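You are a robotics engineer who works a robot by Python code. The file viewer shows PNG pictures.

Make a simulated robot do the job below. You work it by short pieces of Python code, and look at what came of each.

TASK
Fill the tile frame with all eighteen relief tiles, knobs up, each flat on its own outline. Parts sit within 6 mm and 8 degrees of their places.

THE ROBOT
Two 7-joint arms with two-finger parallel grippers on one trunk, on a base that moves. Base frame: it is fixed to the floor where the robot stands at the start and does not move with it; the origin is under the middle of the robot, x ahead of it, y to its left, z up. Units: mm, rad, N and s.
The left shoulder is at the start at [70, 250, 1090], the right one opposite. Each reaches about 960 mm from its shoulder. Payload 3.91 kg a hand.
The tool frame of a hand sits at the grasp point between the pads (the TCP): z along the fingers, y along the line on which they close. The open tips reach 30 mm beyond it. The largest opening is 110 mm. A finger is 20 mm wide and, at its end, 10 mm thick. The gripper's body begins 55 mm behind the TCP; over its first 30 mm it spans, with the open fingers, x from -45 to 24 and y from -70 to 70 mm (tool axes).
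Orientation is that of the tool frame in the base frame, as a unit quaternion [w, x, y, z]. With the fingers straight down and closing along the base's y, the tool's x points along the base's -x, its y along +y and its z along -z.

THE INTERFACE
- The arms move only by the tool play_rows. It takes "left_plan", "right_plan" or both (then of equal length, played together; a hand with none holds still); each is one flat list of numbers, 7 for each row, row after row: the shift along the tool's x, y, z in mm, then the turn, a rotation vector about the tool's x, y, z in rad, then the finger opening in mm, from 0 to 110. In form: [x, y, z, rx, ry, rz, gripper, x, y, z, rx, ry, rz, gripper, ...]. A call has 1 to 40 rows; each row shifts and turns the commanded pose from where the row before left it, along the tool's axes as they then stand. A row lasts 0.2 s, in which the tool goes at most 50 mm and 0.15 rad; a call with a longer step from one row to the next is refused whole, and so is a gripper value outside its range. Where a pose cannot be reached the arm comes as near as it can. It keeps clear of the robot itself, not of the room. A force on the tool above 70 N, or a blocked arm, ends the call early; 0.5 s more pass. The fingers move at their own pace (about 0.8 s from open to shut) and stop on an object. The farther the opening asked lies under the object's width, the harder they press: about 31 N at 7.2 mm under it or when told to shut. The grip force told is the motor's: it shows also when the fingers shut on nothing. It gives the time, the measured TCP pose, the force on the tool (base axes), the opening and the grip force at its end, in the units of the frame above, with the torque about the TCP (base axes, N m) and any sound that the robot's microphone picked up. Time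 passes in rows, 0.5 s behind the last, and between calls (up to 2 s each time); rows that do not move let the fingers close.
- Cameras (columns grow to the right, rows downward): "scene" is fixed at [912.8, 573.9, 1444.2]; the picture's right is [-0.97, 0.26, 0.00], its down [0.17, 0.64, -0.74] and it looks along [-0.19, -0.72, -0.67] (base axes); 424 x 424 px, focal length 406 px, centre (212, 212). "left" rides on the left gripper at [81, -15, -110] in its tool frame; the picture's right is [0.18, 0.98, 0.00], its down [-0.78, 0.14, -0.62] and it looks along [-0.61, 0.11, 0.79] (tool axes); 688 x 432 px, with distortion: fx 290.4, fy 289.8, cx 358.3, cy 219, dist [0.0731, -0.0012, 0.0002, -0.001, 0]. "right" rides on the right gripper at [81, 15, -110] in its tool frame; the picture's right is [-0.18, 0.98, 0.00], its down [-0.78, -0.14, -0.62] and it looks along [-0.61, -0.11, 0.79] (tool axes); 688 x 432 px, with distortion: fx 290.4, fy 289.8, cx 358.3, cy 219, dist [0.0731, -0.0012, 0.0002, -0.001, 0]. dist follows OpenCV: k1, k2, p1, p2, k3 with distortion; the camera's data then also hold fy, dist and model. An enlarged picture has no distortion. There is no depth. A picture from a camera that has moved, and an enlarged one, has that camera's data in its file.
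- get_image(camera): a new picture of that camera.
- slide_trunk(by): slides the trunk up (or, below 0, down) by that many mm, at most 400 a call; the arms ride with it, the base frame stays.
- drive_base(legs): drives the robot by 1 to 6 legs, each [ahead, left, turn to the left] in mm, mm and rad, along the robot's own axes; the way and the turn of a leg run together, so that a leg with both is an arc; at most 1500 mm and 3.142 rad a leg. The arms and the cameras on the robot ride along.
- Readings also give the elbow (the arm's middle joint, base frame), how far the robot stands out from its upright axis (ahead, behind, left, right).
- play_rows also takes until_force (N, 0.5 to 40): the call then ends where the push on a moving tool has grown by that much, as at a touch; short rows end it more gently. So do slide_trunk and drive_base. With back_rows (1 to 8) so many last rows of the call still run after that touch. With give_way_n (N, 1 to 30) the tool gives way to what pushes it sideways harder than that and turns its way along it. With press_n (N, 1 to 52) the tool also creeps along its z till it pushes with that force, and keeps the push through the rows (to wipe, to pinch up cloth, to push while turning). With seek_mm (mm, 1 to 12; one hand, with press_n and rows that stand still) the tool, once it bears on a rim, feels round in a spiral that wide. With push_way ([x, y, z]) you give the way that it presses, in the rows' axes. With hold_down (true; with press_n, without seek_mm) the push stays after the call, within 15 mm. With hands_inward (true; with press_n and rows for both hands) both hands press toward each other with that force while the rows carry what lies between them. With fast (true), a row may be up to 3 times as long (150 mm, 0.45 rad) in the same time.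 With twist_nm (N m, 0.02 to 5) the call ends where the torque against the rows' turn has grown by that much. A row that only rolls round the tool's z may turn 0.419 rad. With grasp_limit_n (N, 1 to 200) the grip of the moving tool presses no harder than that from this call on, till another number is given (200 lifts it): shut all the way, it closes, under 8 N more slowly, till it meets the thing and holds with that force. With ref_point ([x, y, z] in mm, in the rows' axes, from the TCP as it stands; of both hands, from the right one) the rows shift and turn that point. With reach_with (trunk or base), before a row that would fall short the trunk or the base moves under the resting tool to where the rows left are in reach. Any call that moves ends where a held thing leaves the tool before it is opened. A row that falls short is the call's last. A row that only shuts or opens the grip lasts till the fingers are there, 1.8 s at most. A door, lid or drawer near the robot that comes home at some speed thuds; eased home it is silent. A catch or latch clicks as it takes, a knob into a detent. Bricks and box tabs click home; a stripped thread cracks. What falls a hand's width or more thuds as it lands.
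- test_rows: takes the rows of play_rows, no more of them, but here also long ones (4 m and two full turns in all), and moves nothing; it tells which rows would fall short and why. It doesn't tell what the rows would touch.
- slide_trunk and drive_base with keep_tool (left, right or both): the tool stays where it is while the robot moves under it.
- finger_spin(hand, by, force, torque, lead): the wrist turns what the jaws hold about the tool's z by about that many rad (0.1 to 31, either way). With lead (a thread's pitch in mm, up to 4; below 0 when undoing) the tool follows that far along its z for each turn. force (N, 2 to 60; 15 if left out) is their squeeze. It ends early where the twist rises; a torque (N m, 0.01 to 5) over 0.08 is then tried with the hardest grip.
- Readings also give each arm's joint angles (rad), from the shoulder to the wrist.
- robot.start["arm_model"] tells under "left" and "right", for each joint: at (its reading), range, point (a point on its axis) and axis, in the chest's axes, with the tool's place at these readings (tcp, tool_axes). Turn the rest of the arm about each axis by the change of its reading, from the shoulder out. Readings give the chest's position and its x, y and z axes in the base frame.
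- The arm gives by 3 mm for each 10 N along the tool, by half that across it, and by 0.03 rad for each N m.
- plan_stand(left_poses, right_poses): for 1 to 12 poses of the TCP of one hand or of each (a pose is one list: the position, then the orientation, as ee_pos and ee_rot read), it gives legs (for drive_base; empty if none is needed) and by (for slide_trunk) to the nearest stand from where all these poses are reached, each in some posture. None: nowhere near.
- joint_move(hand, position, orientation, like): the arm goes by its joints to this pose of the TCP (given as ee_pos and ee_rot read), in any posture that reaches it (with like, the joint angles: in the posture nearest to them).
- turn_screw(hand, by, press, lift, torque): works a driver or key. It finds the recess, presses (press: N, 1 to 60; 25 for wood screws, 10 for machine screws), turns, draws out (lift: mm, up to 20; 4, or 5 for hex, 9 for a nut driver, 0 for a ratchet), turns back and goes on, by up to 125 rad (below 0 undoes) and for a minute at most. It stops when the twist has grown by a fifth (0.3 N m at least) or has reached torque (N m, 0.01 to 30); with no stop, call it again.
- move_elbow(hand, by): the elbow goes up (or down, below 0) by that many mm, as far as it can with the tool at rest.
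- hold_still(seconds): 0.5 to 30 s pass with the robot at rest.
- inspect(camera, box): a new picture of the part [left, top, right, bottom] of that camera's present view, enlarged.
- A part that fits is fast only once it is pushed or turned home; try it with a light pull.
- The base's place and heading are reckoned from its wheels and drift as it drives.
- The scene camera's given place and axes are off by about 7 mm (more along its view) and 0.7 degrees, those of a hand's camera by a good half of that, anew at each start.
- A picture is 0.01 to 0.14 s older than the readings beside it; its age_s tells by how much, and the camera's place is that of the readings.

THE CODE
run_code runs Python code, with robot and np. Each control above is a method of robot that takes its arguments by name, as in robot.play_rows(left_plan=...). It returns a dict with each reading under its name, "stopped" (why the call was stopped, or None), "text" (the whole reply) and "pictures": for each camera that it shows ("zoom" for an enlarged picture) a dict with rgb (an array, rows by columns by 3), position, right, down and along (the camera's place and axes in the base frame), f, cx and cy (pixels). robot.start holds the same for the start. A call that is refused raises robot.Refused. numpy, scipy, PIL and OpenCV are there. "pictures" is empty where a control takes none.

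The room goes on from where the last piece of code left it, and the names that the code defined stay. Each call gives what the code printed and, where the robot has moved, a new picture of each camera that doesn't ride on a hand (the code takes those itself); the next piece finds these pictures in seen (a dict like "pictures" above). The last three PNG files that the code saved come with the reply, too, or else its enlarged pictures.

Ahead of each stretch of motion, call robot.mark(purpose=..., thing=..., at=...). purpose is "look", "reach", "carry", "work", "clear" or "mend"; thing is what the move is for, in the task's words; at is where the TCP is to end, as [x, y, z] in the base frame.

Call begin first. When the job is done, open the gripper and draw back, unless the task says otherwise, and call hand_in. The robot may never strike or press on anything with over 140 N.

Request:
begin()

```text
The code runs in /workdir/runs/start0.
t: 0.0
left_ee_pos: [490.0, 102.2, 1028.7]
left_ee_rot: [-0.001, -0.001, 1.0, 0.001]
left_wrist_force: [0.5, -0.2, 0.5]
left_wrist_torque: [0.03, 0.01, 0.0]
left_opening: 109.9
left_gripper_force: 0.0
left_joint angles: [1.463, 0.515, -1.079, 1.969, 1.653, -2.011, 1.449]
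left_elbow: [426.5, 433.7, 1060.8]
right_ee_pos: [428.1, -261.6, 1052.9]
right_ee_rot: [0.0, 0.0, 1.0, 0.0]
right_wrist_force: [1.1, -0.3, 0.5]
right_wrist_torque: [0.03, 0.01, 0.0]
right_opening: 109.9
right_gripper_force: 0.1
right_joint angles: [1.489, 0.976, -0.986, 2.199, -1.29, 2.011, -1.869]
right_elbow: [309.9, -573.4, 1082.0]
trunk travel left (down, up): [-525.0, 415.0]
robot x, y, heading: [0.0, -2.5, -0.001]
stands out: [535.0, 290.0, 511.0, 653.0]
chest position: [4.1, -1.1, 1089.2]
chest axes: [[1.0, 0.0, -0.0037], [0.0, 1.0, 0.0007], [0.0037, -0.0007, 1.0]]
at 0 s; pictures: scene
```

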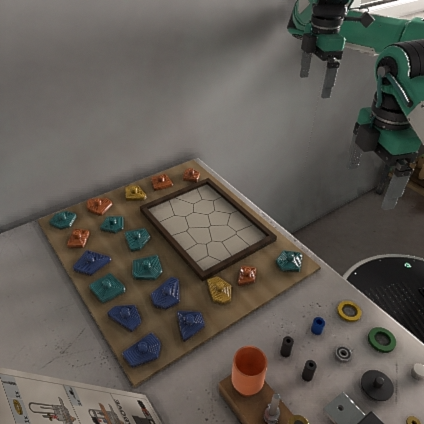

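```python
from PIL import Image
import cv2, json
print(robot.start.keys())
print({k:v for k,v in robot.start.items() if k not in('pictures','text')})
def save(p,name):
    Image.fromarray(np.asarray(p['rgb']).astype(np.uint8)).save(name)
r=robot.get_image(camera='left'); L0=r['pictures']['left']; save(L0,'l0.png')
print({k:v for k,v in L0.items() if k!='rgb'})
r=robot.get_image(camera='right'); R0=r['pictures']['right']; save(R0,'r0.png')
print({k:v for k,v in R0.items() if k!='rgb'})
r=robot.inspect(camera='scene',box=[30,130,330,400]); Z=r['pictures']['zoom']; save(Z,'z0.png')
print({k:v for k,v in Z.items() if k!='rgb'},Z['rgb'].shape)
print(r['text'])
```

```text
dict_keys(['stopped', 'text', 't', 'left_ee_pos', 'left_ee_rot', 'left_wrist_force', 'left_wrist_torque', 'left_opening', 'left_gripper_force', 'left_joint angles', 'left_elbow', 'right_ee_pos', 'right_ee_rot', 'right_wrist_force', 'right_wrist_torque', 'right_opening', 'right_gripper_force', 'right_joint angles', 'right_elbow', 'trunk travel left (down, up)', 'robot x, y, heading', 'stands out', 'chest position', 'chest axes', 'pictures', 'arm_model'])
{'stopped': None, 't': 0.0, 'left_ee_pos': [490.0, 102.2, 1028.7], 'left_ee_rot': [-0.001, -0.001, 1.0, 0.001], 'left_wrist_force': [0.5, -0.2, 0.5], 'left_wrist_torque': [0.03, 0.01, 0.0], 'left_opening': 109.9, 'left_gripper_force': 0.0, 'left_joint angles': [1.463, 0.515, -1.079, 1.969, 1.653, -2.011, 1.449], 'left_elbow': [426.5, 433.7, 1060.8], 'right_ee_pos': [428.1, -261.6, 1052.9], 'right_ee_rot': [0.0, 0.0, 1.0, 0.0], 'right_wrist_force': [1.1, -0.3, 0.5], 'right_wrist_torque': [0.03, 0.01, 0.0], 'right_opening': 109.9, 'right_gripper_force': 0.1, 'right_joint angles': [1.489, 0.976, -0.986, 2.199, -1.29, 2.011, -1.869], 'right_elbow': [309.9, -573.4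, 1082.0], 'trunk travel left (down, up)': [-525.0, 415.0], 'robot x, y, heading': [0.0, -2.5, -0.001], 'stands out': [535.0, 290.0, 511.0, 653.0], 'chest position': [4.1, -1.1, 1089.2], 'chest axes': [[1.0, 0.0, -0.0037], [0.0, 1.0, 0.0007], [0.0037, -0.0007, 1.0]], 'arm_model': {'left': {'at': [1.46241, 0.51452, -1.07844, 1.96873, 1.65318, -2.01114, 1.44845], 'range': [[-1.15192, 2.96706], [-0.40143, 2.56563], [-2.56563, 2.56563], [0.03491, 2.51327], [-2.86234, 2.86234], [-2.00713, 2.00713], [-3.00197, 3.00197]], 'point': [[66.0, 175.1, 0.5], [66.0, 250.7, 0.4], [169.9, 309.8, -10.5], [421.9, 432.2, -27.6], [454.3, 329.1, 24.6], [481.4, 103.2, 132.2], [481.7, 103.2, 77.2]], 'axis': [[0.0, -1.0, 0.0007], [0.1045, 0.0007, 0.9945], [-0.8657, -0.4921, 0.0913], [0.1393, -0.4121, -0.9004], [-0.1076, 0.8976, -0.4275], [-0.9925, -0.122, -0.0063], [-0.0064, 0.0006, 1.0]], 'slides': [False, False, False, False, False, False, False], 'tcp': [482.6, 103.1, -57.8], 'tool_axes': [[-1.0, 0.0001, -0.0064], [0.0001, 1.0, -0.0006], [0.0064, -0.0006, -1.0]]}, 'right': {'at': [1.48946, 0.97616, -0.98681, 2.19964, -1.28997, 2.00992, -1.86907], 'range': [[-1.15192, 2.96706], [-0.40143, 2.56563], [-2.56563, 2.56563], [0.03491, 2.51327], [-2.86234, 2.86234], [-2.00713, 2.00713], [-3.00197, 3.00197]], 'point': [[66.0, -173.7, 0.7], [66.0, -249.3, 0.7], [133.0, -348.7, -4.4], [304.0, -571.3, -6.5], [352.8, -476.7, 49.1], [419.0, -258.9, 156.3], [419.4, -259.0, 101.3]], 'axis': [[0.0, -1.0, 0.0007], [-0.0776, -0.0007, -0.997], [0.5585, -0.8284, -0.0429], [-0.3906, -0.3083, 0.8674], [0.2632, 0.8655, 0.4261], [-0.9558, 0.2938, -0.0065], [0.0065, -0.0008, -1.0]], 'slides': [False, False, False, False, False, False, False], 'tcp': [420.3, -259.1, -33.7], 'tool_axes': [[-1.0, 0.0, -0.0065], [0.0, 1.0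, -0.0008], [0.0065, -0.0008, -1.0]]}}}
{'position': array([ 408.3,   89. , 1139.3]), 'right': array([-0.1781,  0.984 ,  0.0021]), 'down': array([0.7762, 0.1392, 0.6149]), 'along': array([ 0.6047,  0.1111, -0.7887]), 'f': 290.4, 'cx': 358.3, 'cy': 219.0, 'fy': 289.8, 'dist': array([ 0.0731, -0.0012,  0.0002, -0.001 ,  0.    ]), 'model': 'radial', 'age_s': 0.1}
{'position': array([ 346.7, -247.5, 1161.4]), 'right': array([1.787e-01, 9.839e-01, 1.000e-04]), 'down': array([ 0.7759, -0.1411,  0.6148]), 'along': array([ 0.6049, -0.1098, -0.7887]), 'f': 290.4, 'cx': 358.3, 'cy': 219.0, 'fy': 289.8, 'dist': array([ 0.0731, -0.0012,  0.0002, -0.001 ,  0.    ]), 'model': 'radial', 'age_s': 0.109}
{'position': array([ 912.8,  573.9, 1444.2]), 'right': array([-0.9658,  0.2592,  0.    ]), 'down': array([ 0.1729,  0.6445, -0.7448]), 'along': array([-0.193 , -0.7194, -0.6673]), 'f': 573.3, 'cx': 257.2, 'cy': 137.1, 'age_s': 0.102} (424, 424, 3)
1.41 times; it has an f, cx and cy of its own
at 0 s; pictures: l0.png, r0.png, z0.png
```

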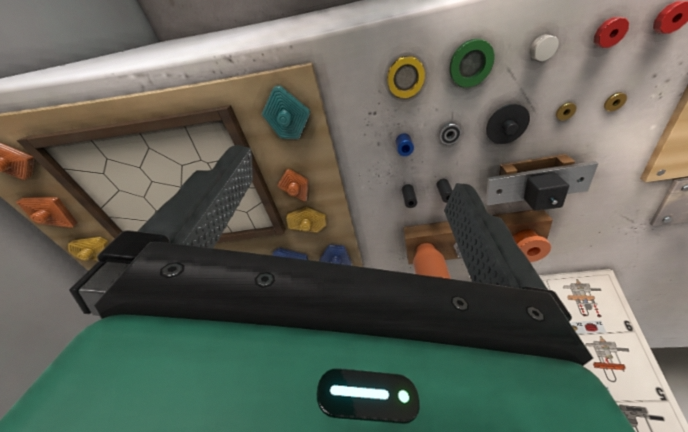

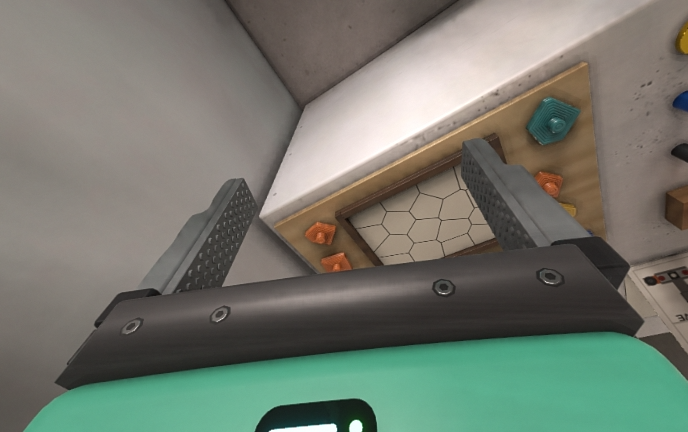

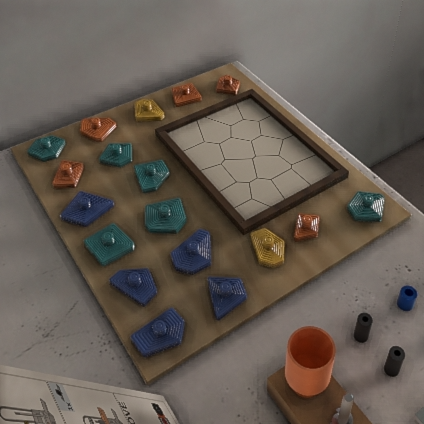

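```python
S0=robot.start['pictures']['scene']
print({k:v for k,v in S0.items() if k!='rgb'})
zs=[]
import time
t=time.time()
for top in range(140,400,64):
    for left in range(30,330,64):
        r=robot.inspect(camera='scene',box=[left,top,left+70,top+70]); z=r['pictures']['zoom']; zs.append((left,top,z))
print(time.time()-t, len(zs))
for l,tp,z in zs[:6]: print(l,tp,z['rgb'].shape,z['f'],z['cx'],z['cy'],z['position'],z['along'])
```

```text
{'position': array([ 912.8,  573.9, 1444.2]), 'right': array([-0.9658,  0.2592,  0.    ]), 'down': array([ 0.1729,  0.6445, -0.7448]), 'along': array([-0.193 , -0.7194, -0.6673]), 'f': 405.7, 'cx': 212.0, 'cy': 212.0, 'age_s': 0.102}
Traceback (most recent call last):
  File "code2", line 9, in <module>
    r=robot.inspect(camera='scene',box=[left,top,left+70,top+70]); z=r['pictures']['zoom']; zs.append((left,top,z))
Refused: 466 is not a number from 0 to 424
at 0 s; pictures: 022_zoom.png, 023_zoom.png, 024_zoom.png
```

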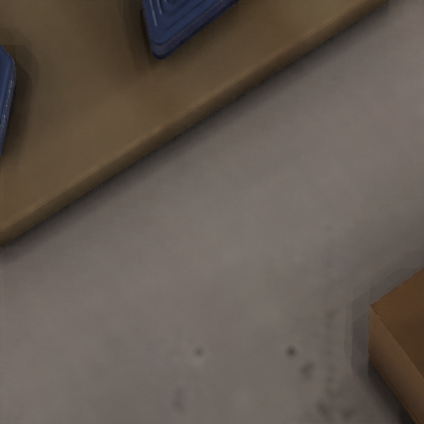

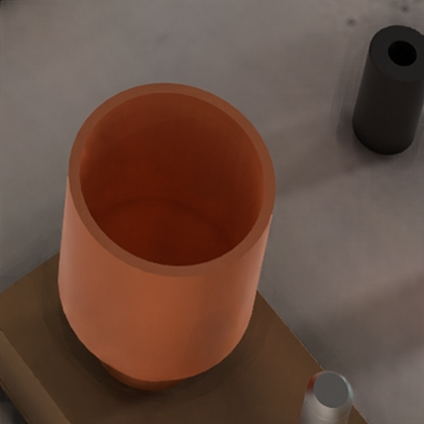

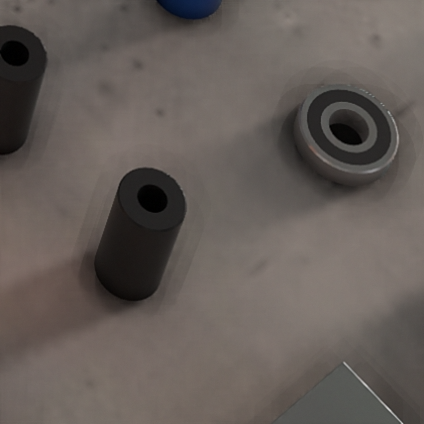

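```python
for l,tp,z in zs[:7]: print(l,tp,z['rgb'].shape,z['f'],z['cx'],z['cy'],z['position'],z['along'])
def mosaic(zs,K=6.0,box=(30,140,356,402),f0=405.7,c0=(212,212)):
    W=int((box[2]-box[0])*K);H=int((box[3]-box[1])*K)
    F=f0*K; cx=(c0[0]-box[0])*K; cy=(c0[1]-box[1])*K
    acc=np.zeros((H,W,3),np.float32); wt=np.zeros((H,W),np.float32)
    for l,tp,z in zs:
        s=F/z['f']
        # pixel centres at +0.5 convention
        M=np.array([[s,0,cx-s*z['cx']+0.5*s-0.5],[0,s,cy-s*z['cy']+0.5*s-0.5]])
        im=z['rgb'].astype(np.float32); h,w=im.shape[:2]
        yy,xx=np.mgrid[0:h,0:w]; ww=np.minimum(np.minimum(xx+1,w-xx),np.minimum(yy+1,h-yy)).clip(0,20).astype(np.float32)
        a=cv2.warpAffine(im*ww[...,None],M,(W,H),flags=cv2.INTER_LINEAR); b=cv2.warpAffine(ww,M,(W,H),flags=cv2.INTER_LINEAR)
        acc+=a; wt+=b
    out=(acc/np.maximum(wt,1e-3)[...,None]).clip(0,255).astype(np.uint8)
    z=zs[0][2]
    return dict(rgb=out,f=F,cx=cx,cy=cy,position=z['position'],right=z['right'],down=z['down'],along=z['along'])
M0=mosaic(zs); save(M0,'m0.png'); print(M0['rgb'].shape)
```

```text
30 140 (424, 424, 3) 2457.1 1102.4 436.1 [ 912.8  573.9 1444.2] [-0.193  -0.7194 -0.6673]
94 140 (424, 424, 3) 2457.1 714.7 436.1 [ 912.8  573.9 1444.2] [-0.193  -0.7194 -0.6673]
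158 140 (424, 424, 3) 2457.1 327.1 436.1 [ 912.8  573.9 1444.2] [-0.193  -0.7194 -0.6673]
222 140 (424, 424, 3) 2457.1 -60.6 436.1 [ 912.8  573.9 1444.2] [-0.193  -0.7194 -0.6673]
286 140 (424, 424, 3) 2457.1 -448.2 436.1 [ 912.8  573.9 1444.2] [-0.193  -0.7194 -0.6673]
30 204 (424, 424, 3) 2457.1 1102.4 48.5 [ 912.8  573.9 1444.2] [-0.193  -0.7194 -0.6673]
94 204 (424, 424, 3) 2457.1 714.7 48.5 [ 912.8  573.9 1444.2] [-0.193  -0.7194 -0.6673]
(1572, 1956, 3)
at 0 s; pictures: m0.png
```

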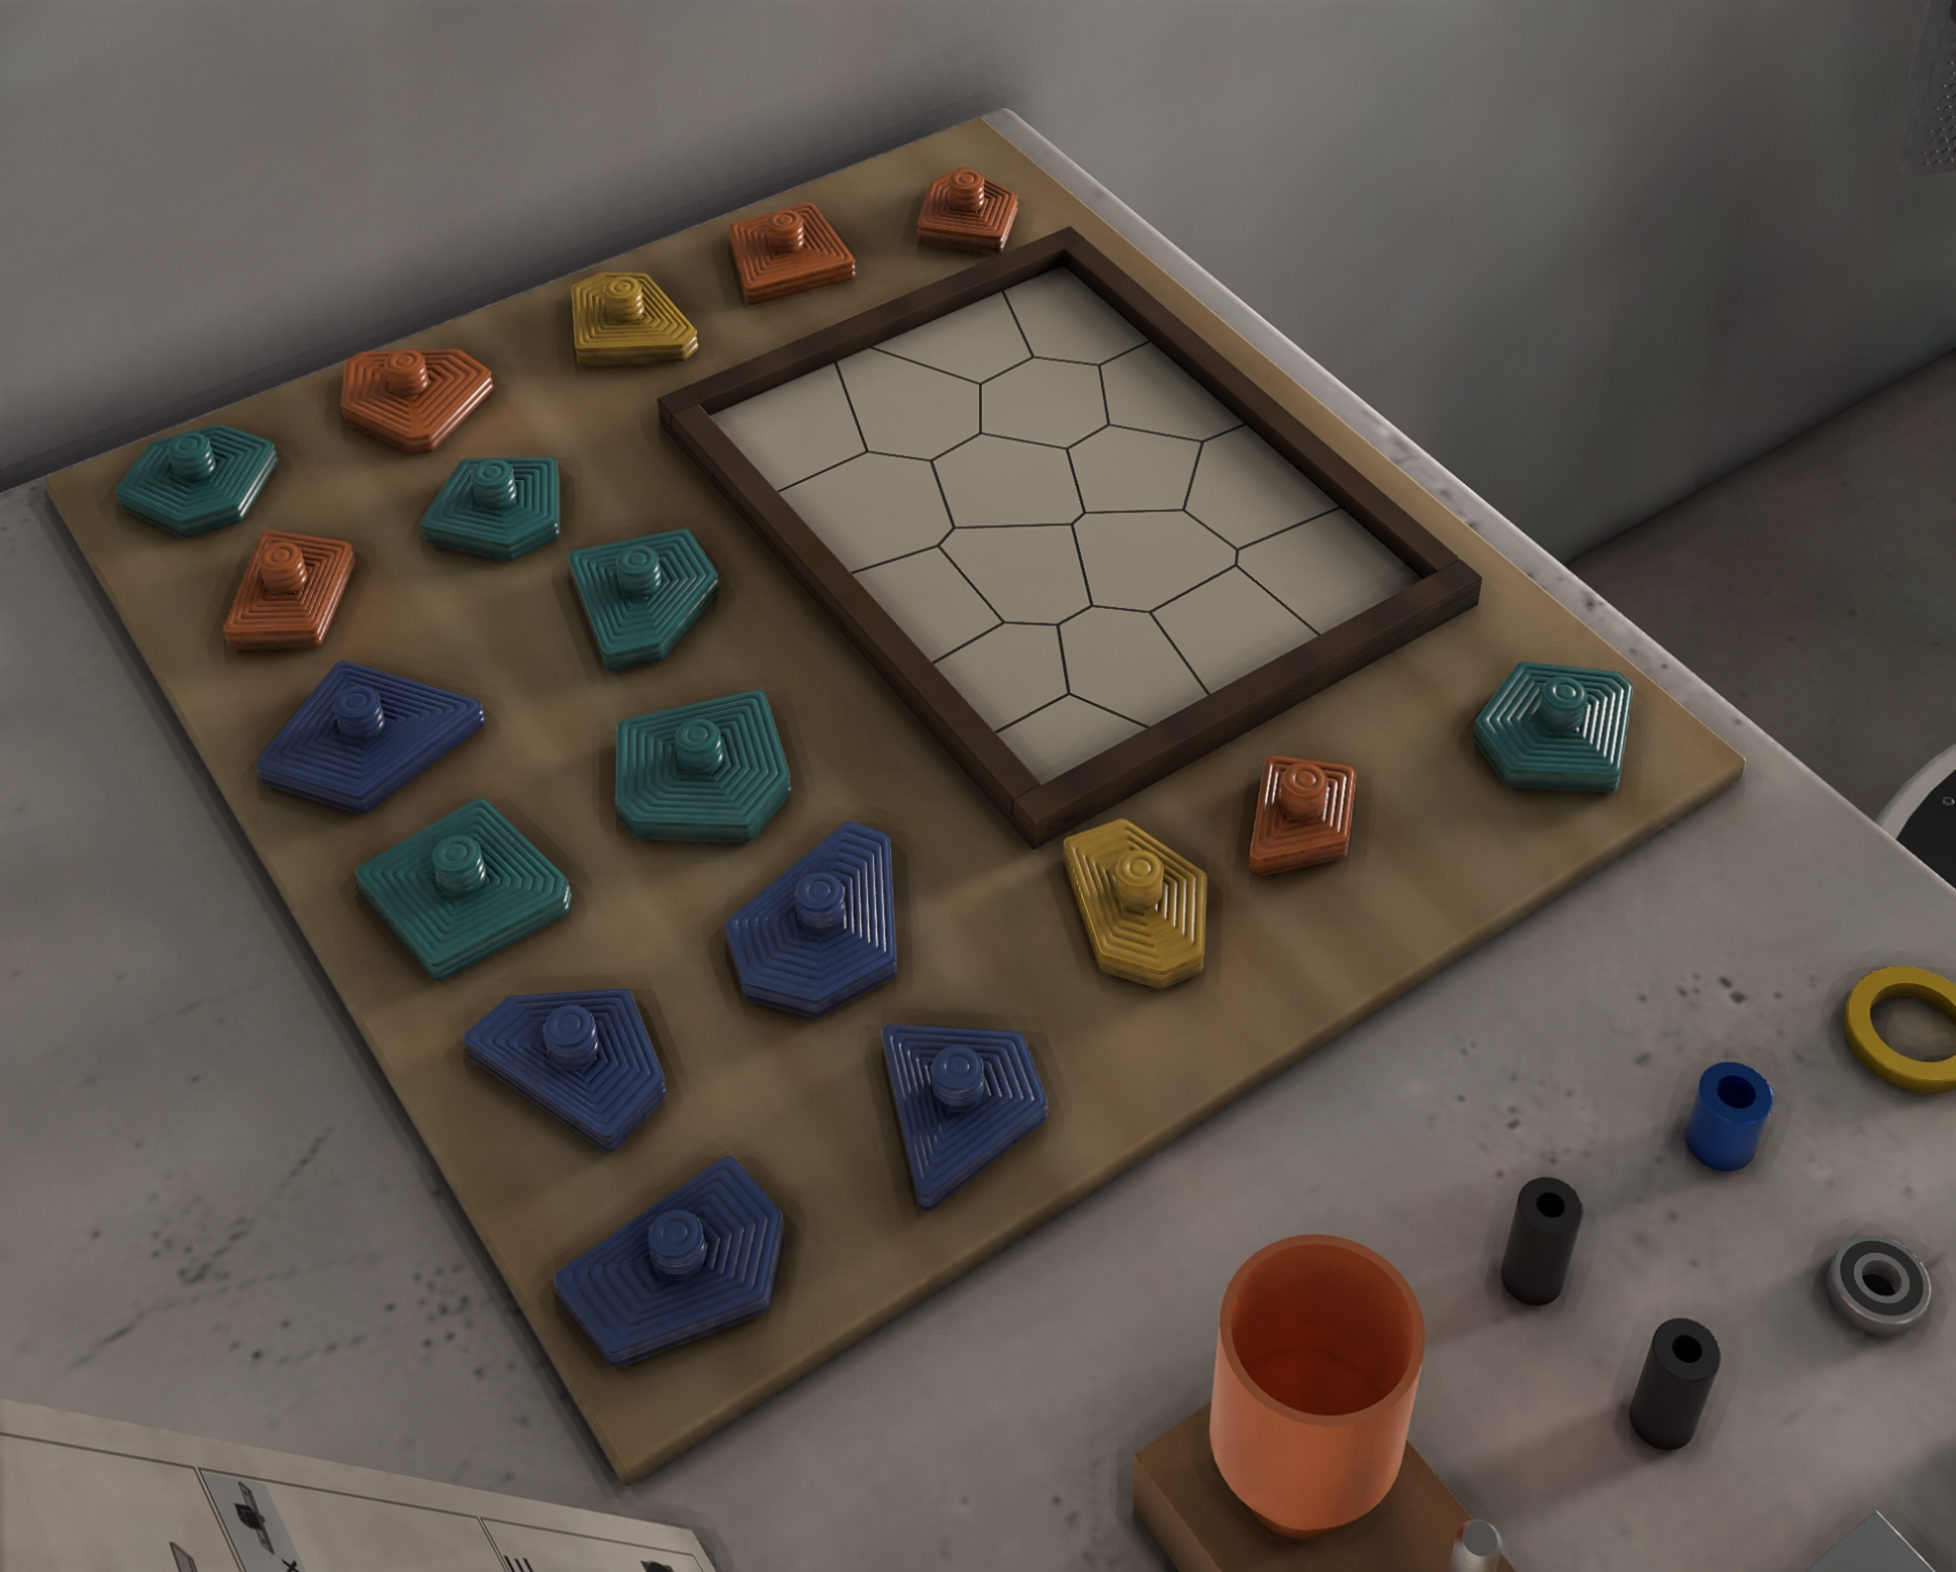

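```python
def zoom(cam,box):
    return robot.inspect(camera=cam,box=[int(b) for b in box])['pictures']['zoom']
a=zoom('left',[0,50,360,280]); print({k:v for k,v in a.items() if k!='rgb'},a['rgb'].shape); save(a,'a.png')
b=zoom('right',[260,50,620,280]); print({k:v for k,v in b.items() if k!='rgb'},b['rgb'].shape); save(b,'b.png')
c=zoom('left',[230,70,345,142]); print({k:v for k,v in c.items() if k!='rgb'},c['rgb'].shape); save(c,'c.png')
```

```text
{'position': array([ 408.3,   89. , 1139.3]), 'right': array([-0.1781,  0.984 ,  0.0021]), 'down': array([0.7762, 0.1392, 0.6149]), 'along': array([ 0.6047,  0.1111, -0.7887]), 'f': 555.6, 'cx': 646.1, 'cy': 316.6, 'age_s': 0.1} (433, 688, 3)
{'position': array([ 346.7, -247.5, 1161.4]), 'right': array([1.787e-01, 9.839e-01, 1.000e-04]), 'down': array([ 0.7759, -0.1411,  0.6148]), 'along': array([ 0.6049, -0.1098, -0.7887]), 'f': 558.3, 'cx': 198.3, 'cy': 316.6, 'age_s': 0.109} (433, 688, 3)
{'position': array([ 408.3,   89. , 1139.3]), 'right': array([-0.1781,  0.984 ,  0.0021]), 'down': array([0.7762, 0.1392, 0.6149]), 'along': array([ 0.6047,  0.1111, -0.7887]), 'f': 1770.8, 'cx': 767.0, 'cy': 894.2, 'age_s': 0.1} (433, 688, 3)
at 0 s; pictures: a.png, b.png, c.png
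```

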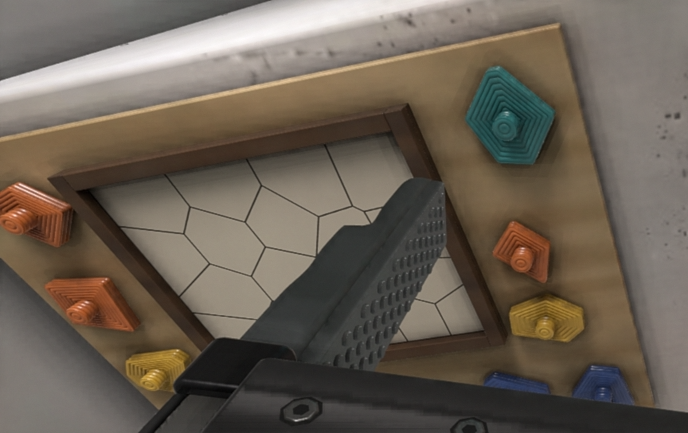

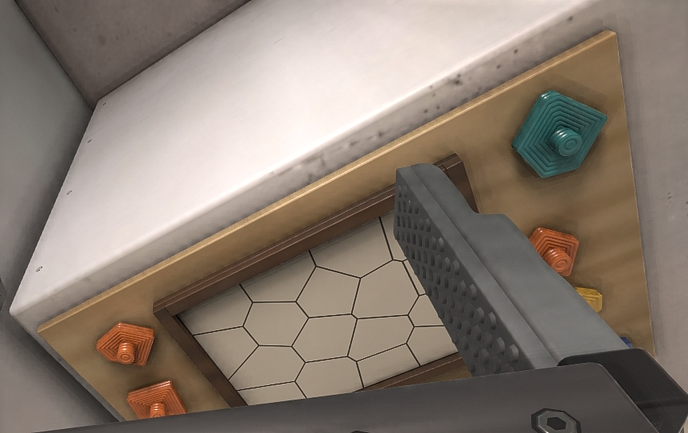

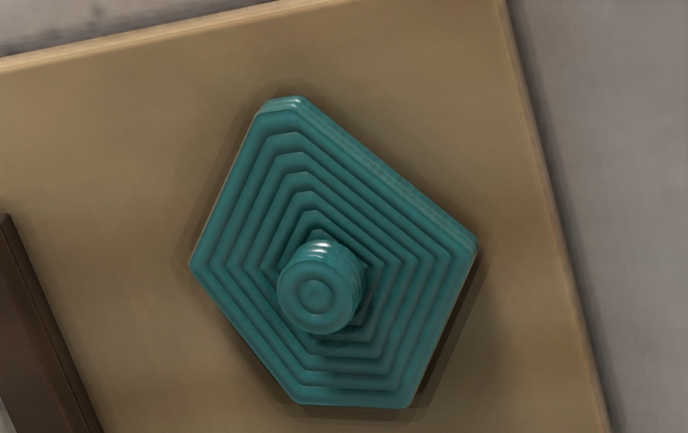

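```python
def mosaic2(zl,F,bounds=None):
    # bounds in normalised coordinates
    if bounds is None:
        x0=min(-z['cx']/z['f'] for z in zl); x1=max((z['rgb'].shape[1]-z['cx'])/z['f'] for z in zl)
        y0=min(-z['cy']/z['f'] for z in zl); y1=max((z['rgb'].shape[0]-z['cy'])/z['f'] for z in zl)
    else: x0,y0,x1,y1=bounds
    W=int((x1-x0)*F);H=int((y1-y0)*F); cx=-x0*F; cy=-y0*F
    acc=np.zeros((H,W,3),np.float32); wt=np.zeros((H,W),np.float32)
    for z in zl:
        s=F/z['f']
        M=np.array([[s,0,cx-s*z['cx']+0.5*s-0.5],[0,s,cy-s*z['cy']+0.5*s-0.5]])
        im=z['rgb'].astype(np.float32); h,w=im.shape[:2]
        yy,xx=np.mgrid[0:h,0:w]; ww=np.minimum(np.minimum(xx+1,w-xx),np.minimum(yy+1,h-yy)).clip(0,20).astype(np.float32)
        acc+=cv2.warpAffine(im*ww[...,None],M,(W,H),flags=cv2.INTER_LINEAR); wt+=cv2.warpAffine(ww,M,(W,H),flags=cv2.INTER_LINEAR)
    out=(acc/np.maximum(wt,1e-3)[...,None]).clip(0,255).astype(np.uint8)
    z=zl[0]
    return dict(rgb=out,f=F,cx=cx,cy=cy,position=z['position'],right=z['right'],down=z['down'],along=z['along'])
def handmosaic(cam,box,w=160,h=100,F=1200):
    zl=[]
    nx=int(np.ceil((box[2]-box[0]-w)/(w*0.88)))+1; ny=int(np.ceil((box[3]-box[1]-h)/(h*0.85)))+1
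    for tp in np.linspace(box[1],box[3]-h,ny):
        for l in np.linspace(box[0],box[2]-w,nx):
            zl.append(zoom(cam,[l,tp,l+w,tp+h]))
    return mosaic2(zl,F)
ML=handmosaic('left',[0,50,370,280]); save(ML,'ml.png')
MR=handmosaic('right',[255,50,625,280]); save(MR,'mr.png')
print(ML['rgb'].shape,MR['rgb'].shape)
```

```text
(936, 1441, 3) (940, 1489, 3)
at 0 s; pictures: ml.png, mr.png
```

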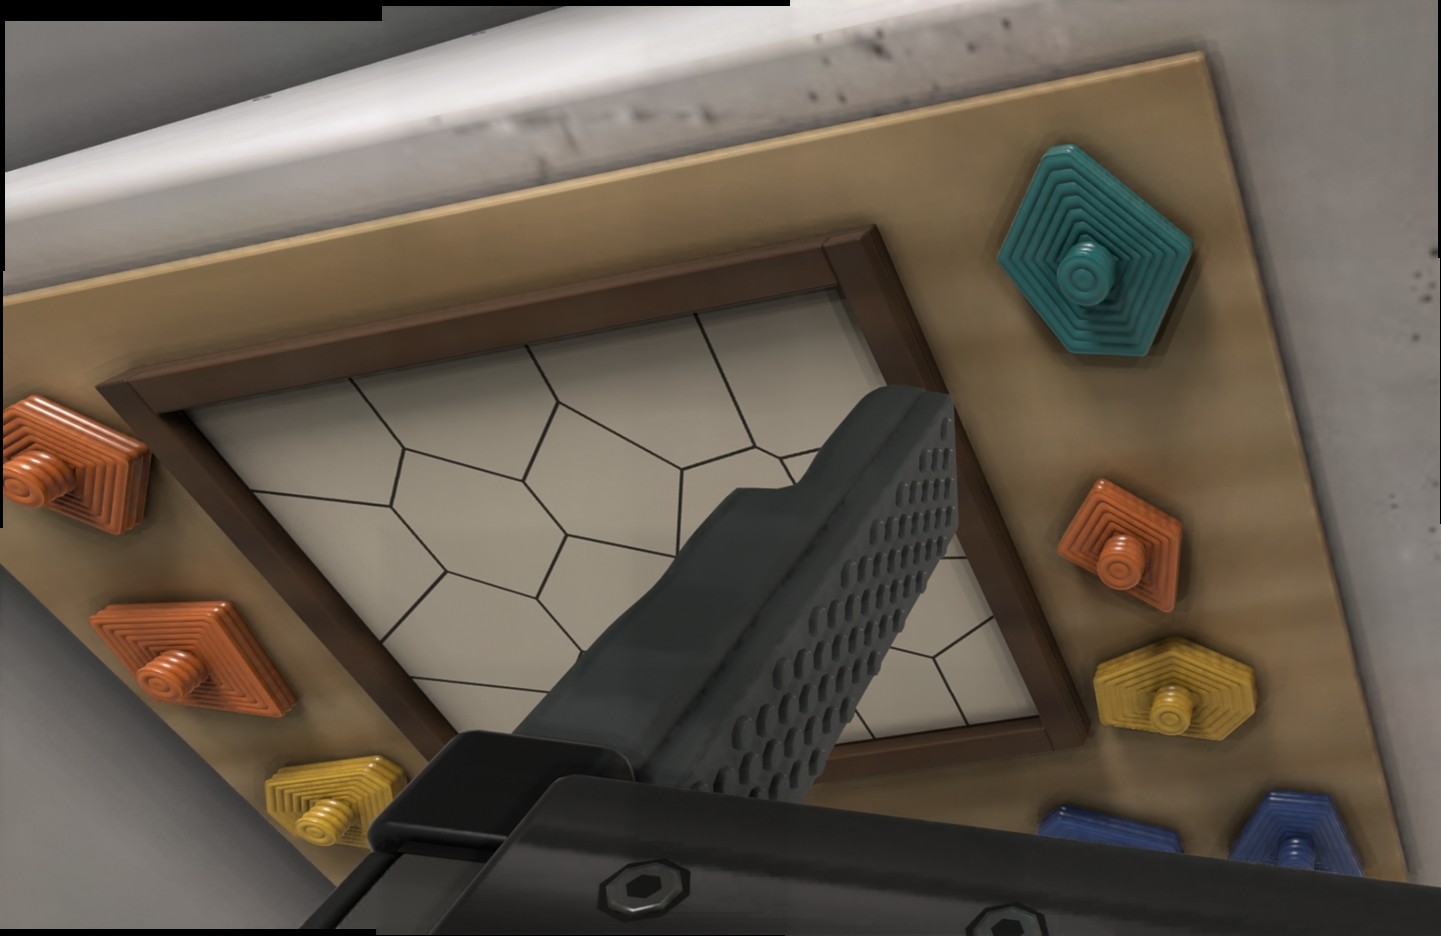

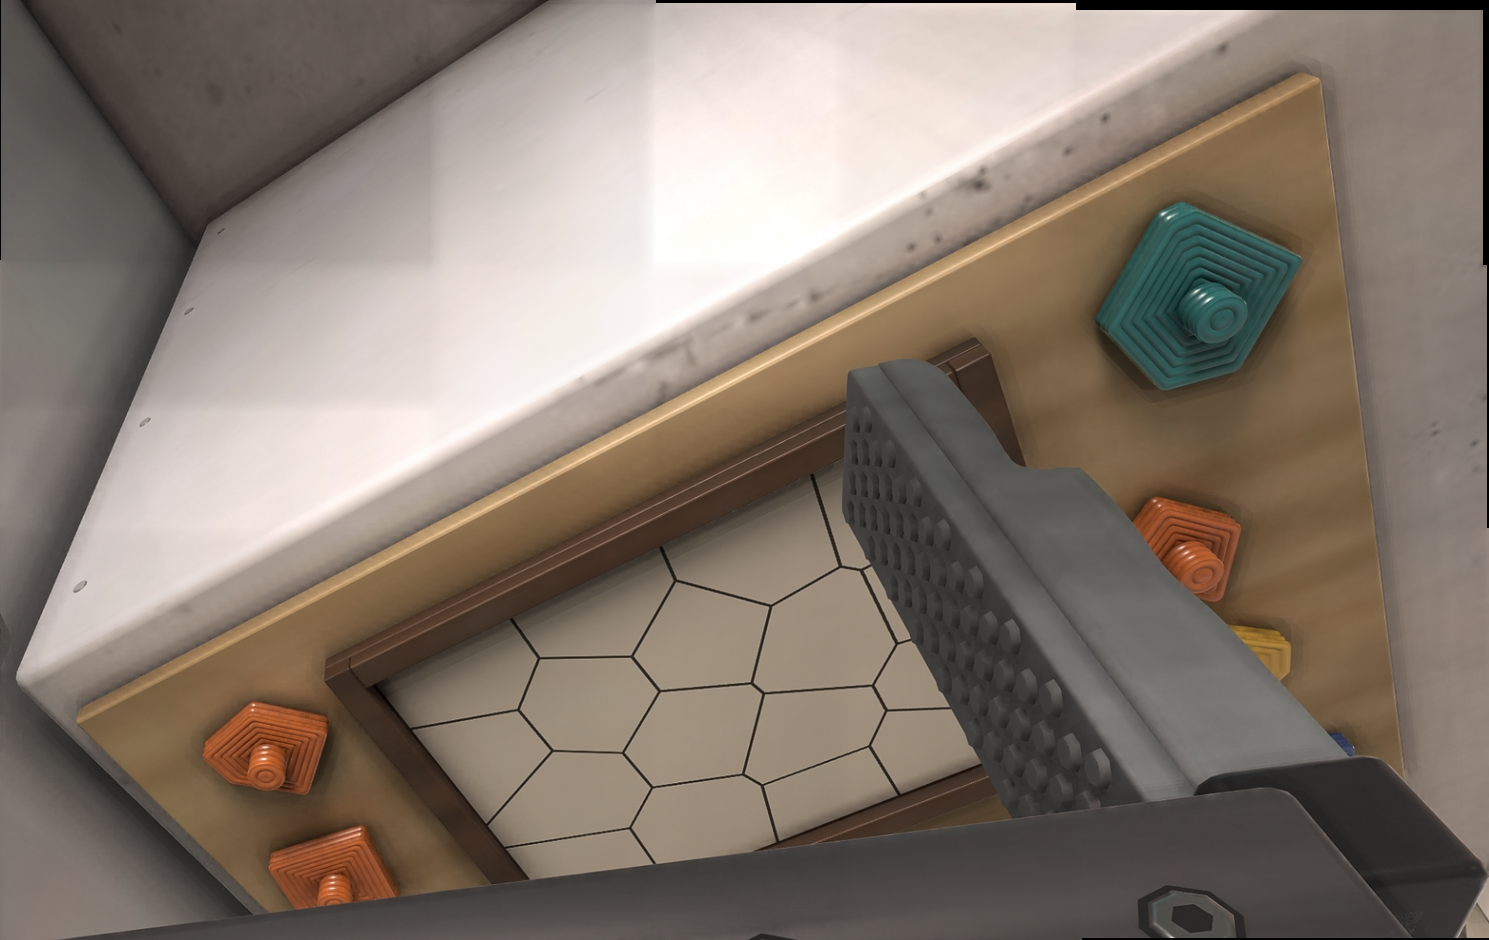

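```python
from scipy.optimize import least_squares
from scipy.spatial.transform import Rotation as Rot
def camR(c):
    R=np.array([c['right'],c['down'],c['along']],float)
    u,_,v=np.linalg.svd(R); return u@v
def proj(c,P):
    P=np.atleast_2d(P); q=(P-c['position'])@camR(c).T
    return np.c_[c['f']*q[:,0]/q[:,2]+c['cx']-0.5,c['f']*q[:,1]/q[:,2]+c['cy']-0.5]
def ray(c,uv):
    uv=np.atleast_2d(np.array(uv,float)); d=np.c_[(uv[:,0]+0.5-c['cx'])/c['f'],(uv[:,1]+0.5-c['cy'])/c['f'],np.ones(len(uv))]@camR(c)
    return d/np.linalg.norm(d,axis=1)[:,None]
def back(c,uv,z):
    d=ray(c,uv); t=(z-c['position'][2])/d[:,2]; return c['position']+d*t[:,None]
def tri(obs):
    A=np.zeros((3,3));b=np.zeros(3)
    for c,uv in obs:
        d=ray(c,uv)[0]; M=np.eye(3)-np.outer(d,d); A+=M; b+=M@c['position']
    P=np.linalg.solve(A,b)
    return P,[round(float(np.linalg.norm(np.cross(P-c['position'],ray(c,uv)[0]))),1) for c,uv in obs]
JS=dict(A=(1032,356),B=(1100,365),C=(1108,424),D=(1068,449),E=(981,433),F=(981,383),G=(1202,441),H=(1184,510),I=(1084,513),J=(1073,523),K=(954,527),L=(932,460),M=(867,452),N=(939,545),O=(1003,622),P=(1058,625),Q=(1091,605),R=(1151,611),S=(1236,566),T=(1238,549),U=(1069,694))
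JL=dict(A=(391,506),B=(404,449),C=(524,481),D=(566,535),E=(538,598),F=(446,572),G=(558,402),H=(682,469),I=(677,556),T=(755,447),S=(780,458),U=(934,657))
JR=dict(A=(519,710),B=(539,658),C=(632,656),D=(659,691),E=(624,753),F=(552,751),G=(676,580),H=(771,605),I=(752,684),J=(764,693),K=(744,774),L=(652,787),M=(631,828),N=(763,785),O=(870,746),P=(886,710),Q=(873,686),R=(897,643),S=(862,570),T=(841,567))
for k in JS:
    o=[(M0,JS[k])]
    if k in JL:o.append((ML,JL[k]))
    if k in JR:o.append((MR,JR[k]))
    P,e=tri(o); s=''
    if k in JL and k in JR: s=str(tri(o[1:])[0].round(1))+str(tri(o[1:])[1])
    print(k,P.round(1),e,s)
for nm,o in dict(teal=[(M0,(1566,692)),(ML,(1082,279)),(MR,(1222,318))],org=[(M0,(1305,779)),(ML,(1120,569)),(MR,(1202,574))],org2=[(M0,(967,179)),(ML,(20,486)),(MR,(265,775))],corner=[(M0,(1744,760)),(ML,(1202,55)),(MR,(1320,81))]).items():
    print(nm,*tri(o))
```

```text
A [ 715.  -266.1  713.6] [3.7, 3.5, 2.6] [ 718.9 -266.9  707. ][1.4, 1.4]
B [ 686.3 -252.7  713.3] [3.3, 3.6, 3.0] [ 690.1 -253.6  706.6][2.0, 2.0]
C [ 693.1 -210.4  713.8] [4.2, 3.7, 3.3] [ 696.4 -210.3  707.2][2.0, 2.0]
D [ 715.2 -199.   714.6] [3.5, 3.7, 3.2] [ 719.3 -199.1  707.9][2.1, 2.1]
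E [ 750.4 -218.3  715.1] [3.9, 3.9, 2.8] [ 755.3 -218.6  707.7][1.5, 1.5]
F [ 743.  -252.8  714.7] [3.4, 4.0, 2.9] [ 748.5 -254.1  707. ][1.8, 1.8]
G [ 655.  -188.6  713.7] [4.3, 3.3, 3.7] [ 657.  -187.9  708.3][2.3, 2.3]
H [ 675.8 -147.1  714.5] [4.4, 3.6, 3.9] [ 678.2 -146.1  708.6][2.4, 2.4]
I [ 718.4 -156.1  715.1] [4.2, 3.4, 3.1] [ 721.4 -155.2  709.2][1.7, 1.7]
J [ 723.4 -152.8  716.1] [3.2, 3.2] 
K [ 773.5 -163.   716.5] [3.2, 3.2] 
L [ 773.9 -208.4  715.9] [2.5, 2.5] 
M [ 800.8 -220.8  716. ] [2.4, 2.4] 
N [ 782.2 -153.8  716.9] [3.0, 3.0] 
O [ 765.9 -102.4  716.9] [3.7, 3.7] 
P [744.4 -95.7 716.3] [3.5, 3.5] 
Q [ 728.3 -102.7  716.6] [3.7, 3.7] 
R [705.  -93.2 716.4] [3.9, 3.9] 
S [ 663.9 -108.2  715. ] [4.7, 3.3, 4.1] [ 665.4 -106.6  710. ][2.4, 2.4]
T [ 660.4 -117.2  715.4] [4.7, 3.6, 4.0] [ 662.4 -115.7  709.7][2.4, 2.4]
U [751.8 -52.3 721.2] [3.7, 3.7] 
teal [564.69402073   9.62758489 733.94174077] [6.4, 3.4, 5.8]
org [678.56098182  26.64218241 735.33235622] [6.3, 4.1, 5.0]
org2 [ 718.79672612 -390.52006354  729.37834401] [2.7, 4.1, 2.2]
corner [495.93173764  39.89932303 706.53445448] [8.4, 4.3, 6.1]
at 0 s; pictures: none, as the robot has not moved
```

```python
def rectify(c,z,x0,x1,y0,y1,s=2.0):
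    # top view: up = +x, left = +y
    H=int((x1-x0)*s);W=int((y1-y0)*s)
    vv,uu=np.mgrid[0:H,0:W]
    P=np.c_[(x1-(vv.ravel()+.5)/s),(y1-(uu.ravel()+.5)/s),np.full(H*W,z)]
    q=proj(c,P).astype(np.float32)
    return cv2.remap(c['rgb'],q[:,0].reshape(H,W),q[:,1].reshape(H,W),cv2.INTER_CUBIC)
top=rectify(M0,714,450,1180,-560,220,2.0)
for x in range(500,1180,100):
    cv2.line(top,(0,int((1180-x)*2)),(20,int((1180-x)*2)),(255,255,0),1); cv2.putText(top,str(x),(22,int((1180-x)*2)),0,0.6,(255,255,0),1)
for y in range(-500,220,100):
    cv2.line(top,(int((220-y)*2),0),(int((220-y)*2),20),(255,255,0),1); cv2.putText(top,str(y),(int((220-y)*2),38),0,0.6,(255,255,0),1)
Image.fromarray(top).save('top.png')
```

```text
at 0 s; pictures: top.png
```

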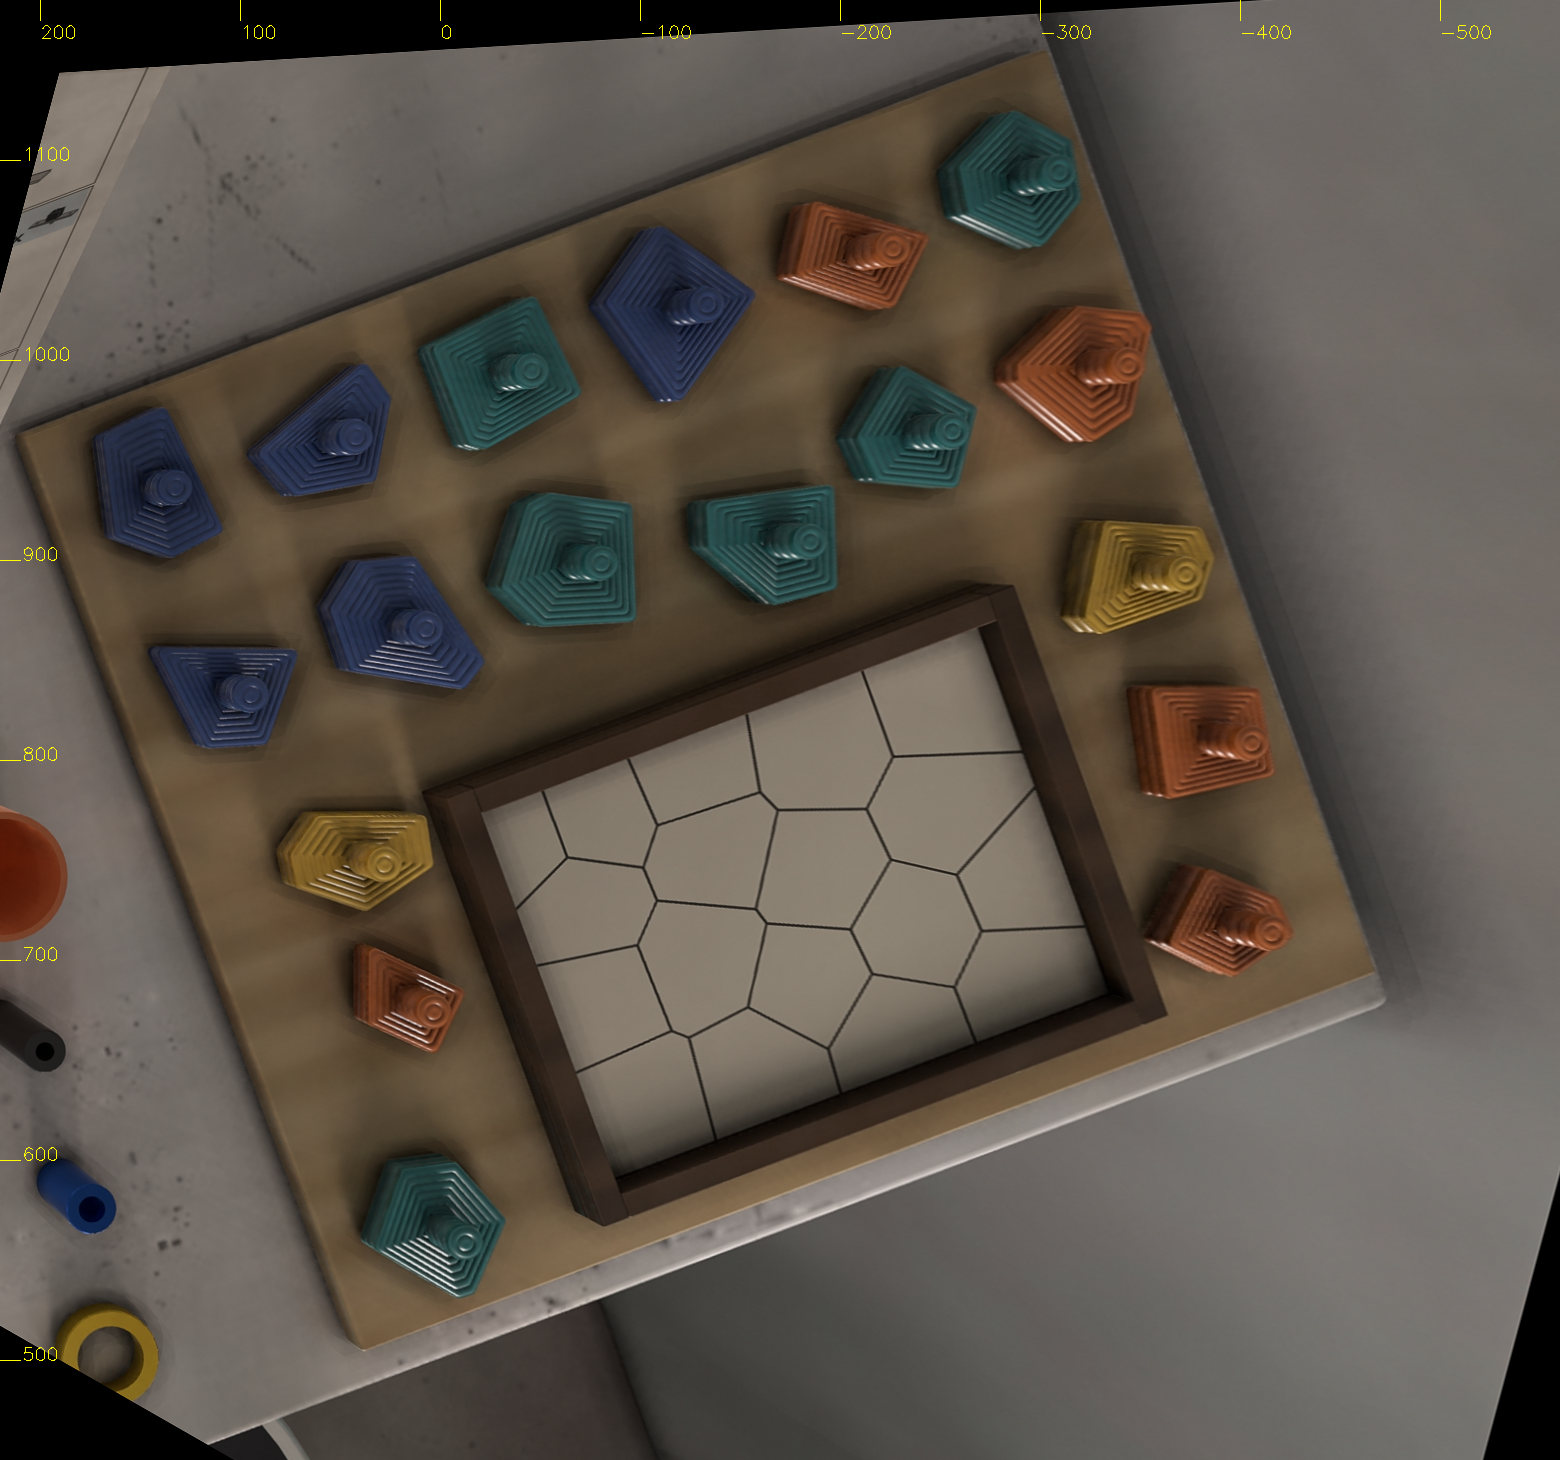

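```python
print('floor/wall in right cam',back(MR,[(20,0),(100,110),(190,235)],0).round(0))
print('cabinet foot',back(MR,[(210,222),(380,112),(545,2)],0).round(0))
print('table corner',back(MR,[(20,680)],700).round(0), back(M0,[(1005,108)],700).round(0))
print('floor/wall in scene',back(M0,[(1570,565),(1760,460),(1950,352)],0).round(0))
print('table right edge in scene',back(M0,[(0,490),(500,300),(1000,108)],700).round(0))
a=zoom('scene',[0,0,424,424]); save(a,'a.png')
b=zoom('scene',[270,0,424,220]); save(b,'b.png')
c=zoom('right',[0,0,400,300]); save(c,'c.png')
```

```text
floor/wall in right cam [[ 449. -612.    0.]
 [ 543. -575.    0.]
 [ 662. -528.    0.]]
cabinet foot [[ 654. -506.    0.]
 [ 589. -330.    0.]
 [ 530. -175.    0.]]
table corner [[ 661. -503.  700.]] [[ 675. -492.  700.]]
floor/wall in scene [[ 151. -717.    0.]
 [ -62. -795.    0.]
 [-299. -884.   -0.]]
table right edge in scene [[1178. -317.  700.]
 [ 951. -396.  700.]
 [ 677. -493.  700.]]
at 0 s; pictures: a.png, b.png, c.png
```

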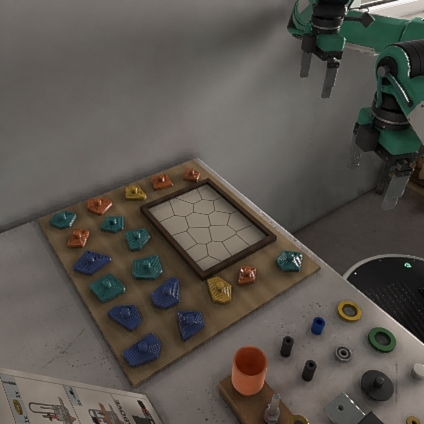

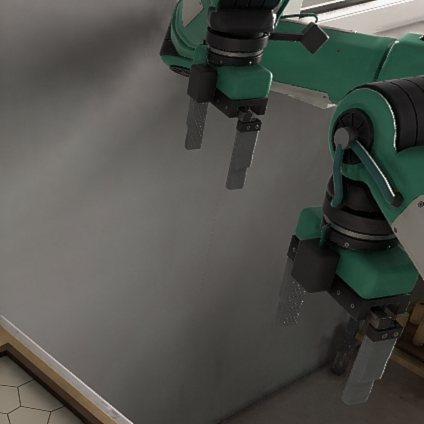

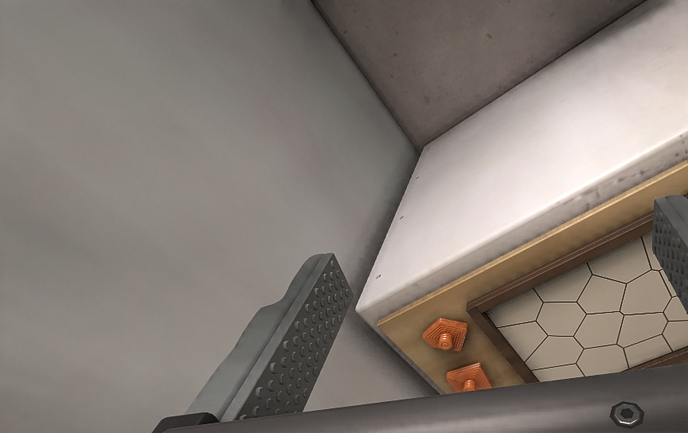

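```python
from scipy.ndimage import map_coordinates, gaussian_filter, gaussian_filter1d
EI=['AB','BC','CD','DE','EF','FA','CG','GH','HI','ID','IJ','JK','KL','LE','LM','KN','NO','OP','PQ','QJ','QR','RS','ST','TH','PU']
EI=[(e[0],e[1]) for e in EI]
BS=dict(Ar=(1003,292),Bn=(1150,342),Gn=(1246,424),Tn=(1340,508),Sl=(1320,634),Rl=(1210,694),Ul=(1148,727),Uf=(996,732),Of=(934,662),Nf=(851,573),Mf=(779,491),Mr=(836,362),Fr=(870,347))
BL=dict(Ar=(251,491),Bn=(349,378),Gn=(526,345),Tn=(696,313),Fr=(382,642),Ul=(994,617),Uf=(969,725))
BR=dict(Ar=(412,728),Bn=(512,620),Gn=(661,547),Tn=(812,475),Fr=(488,825),Mr=(505,848),Mf=(655,863),Nf=(777,842),Of=(899,795))
EB=[(k[0],k) for k in BS]
def gray(c):
    if 'g' not in c: c['g']=c['rgb'].astype(np.float32).mean(2)
    return c['g']
def darkline(c,p,q,half=7,trim=8,step=4,minc=0.2):
    p=np.array(p,float);q=np.array(q,float);L=np.linalg.norm(q-p)
    if L<2*trim+2: trim=L*0.38
    d=(q-p)/L;n=np.array([-d[1],d[0]])
    ts=np.linspace(trim,L-trim,max(2,int((L-2*trim)/step))); ss=np.arange(-half,half+.01,0.25)
    out=[]
    for t in ts:
        pts=p+d*t+ss[:,None]*n
        v=np.mean([map_coordinates(gray(c),[pts[:,1]+k*d[1],pts[:,0]+k*d[0]],order=1) for k in(-1,0,1)],0)
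        bg=np.median(v); i=np.argmin(v)
        if (bg-v[i])/max(bg,1)<minc or i<6 or i>len(v)-7: continue
        w=np.clip((bg+v[i])/2-v,0,None); w[np.abs(ss-ss[i])>half*0.6]=0
        out.append(p+d*t+n*(w@ss/w.sum()))
    return np.array(out).reshape(-1,2)
views=[(M0,{**JS,**BS}),(ML,{**JL,**BL}),(MR,{**JR,**BR})]
LOBS=[]
for vi,(c,J) in enumerate(views):
    for a,b in EI+EB:
        if a in J and b in J:
            pts=darkline(c,J[a],J[b])
            if len(pts)>=2: LOBS.append((vi,a,b,pts))
print(len(LOBS),sum(len(o[3]) for o in LOBS))
names=list(JS)+list(BS)
def pert(c,x):
    d=dict(c); R=camR(c)@Rot.from_rotvec(x[3:6]).as_matrix().T
    d['position']=c['position']+x[:3]; d['right'],d['down'],d['along']=R; return d
P0=np.array([back(M0,views[0][1][k],712)[0][:2] for k in names])
def res(x,ret=False):
    z=x[0]; cams=[pert(views[i][0],x[1+6*i:7+6*i]) for i in range(3)]
    P=np.c_[x[19:].reshape(-1,2),np.full(len(names),z)]; r=[]
    for vi,a,b,pts in LOBS:
        pq=proj(cams[vi],P[[names.index(a),names.index(b)]]); d=pq[1]-pq[0]; d/=np.linalg.norm(d)
        r.append(((pts-pq[0])@np.array([-d[1],d[0]]))/0.5)
    if ret: return np.concatenate(r)*0.5,cams,P
    for i,(sp,sr) in enumerate([(5,0.007),(2.5,0.004),(2.5,0.004)]):
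        r.append(x[1+6*i:4+6*i]/sp); r.append(x[4+6*i:7+6*i]/sr)
    for k in BS:
        i=names.index(k); r.append((proj(cams[0],P[i])[0]-BS[k])/3)
    return np.concatenate(r)
x0=np.r_[712,np.zeros(18),P0.ravel()]
sol=least_squares(res,x0,x_scale='jac',loss='soft_l1')
e,cams,PJ=res(sol.x,True)
print('z',sol.x[0],'rms',e.std()); print(sol.x[1:19].reshape(3,6).round(4))
for k,p in zip(names,PJ): print(k,p.round(1),end='; ')
```

```text
90 1295
z 725.4150685261676 rms 0.0521966855233132
[[ 6.4950e-01  4.1229e+00  1.7019e+00 -2.9000e-03  1.3800e-02 -1.6000e-03]
 [-3.0346e+00 -4.6622e+00  1.9589e+00 -7.1000e-03  3.9000e-03 -5.0000e-04]
 [ 2.5026e+00  1.7038e+00 -3.0954e+00  4.0000e-03 -5.0000e-03 -1.1000e-03]]
A [ 705.  -263.3  725.4]; B [ 677.  -250.2  725.4]; C [ 683.7 -209.   725.4]; D [ 706.  -197.8  725.4]; E [ 740.7 -217.5  725.4]; F [ 733.1 -250.5  725.4]; G [ 646.3 -187.6  725.4]; H [ 667.3 -147.2  725.4]; I [ 709.1 -156.1  725.4]; J [ 716.2 -150.6  725.4]; K [ 765.5 -160.9  725.4]; L [ 766.  -205.1  725.4]; M [ 791.9 -217.9  725.4]; N [ 774.4 -152.   725.4]; O [ 758.  -101.1  725.4]; P [737.  -94.3 725.4]; Q [ 720.6 -101.4  725.4]; R [698.4 -91.9 725.4]; S [ 655.5 -109.3  725.4]; T [ 652.1 -118.   725.4]; U [742.2 -56.5 725.4]; Ar [ 707.1 -313.5  725.4]; Bn [ 649.4 -261.2  725.4]; Gn [ 623.7 -194.2  725.4]; Tn [ 601.2 -132.   725.4]; Sl [634.7 -61.9 725.4]; Rl [688.2 -41.7 725.4]; Ul [716.5 -31.3 725.4]; Uf [774.9 -43.9 725.4]; Of [790.4 -86.5 725.4]; Nf [ 813.2 -144.8  725.4]; Mf [ 833.9 -202.2  725.4]; Mr [ 794.2 -281.7  725.4]; Fr [ 776.5 -288.7  725.4];
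at 0 s; pictures: none, as the robot has not moved
```

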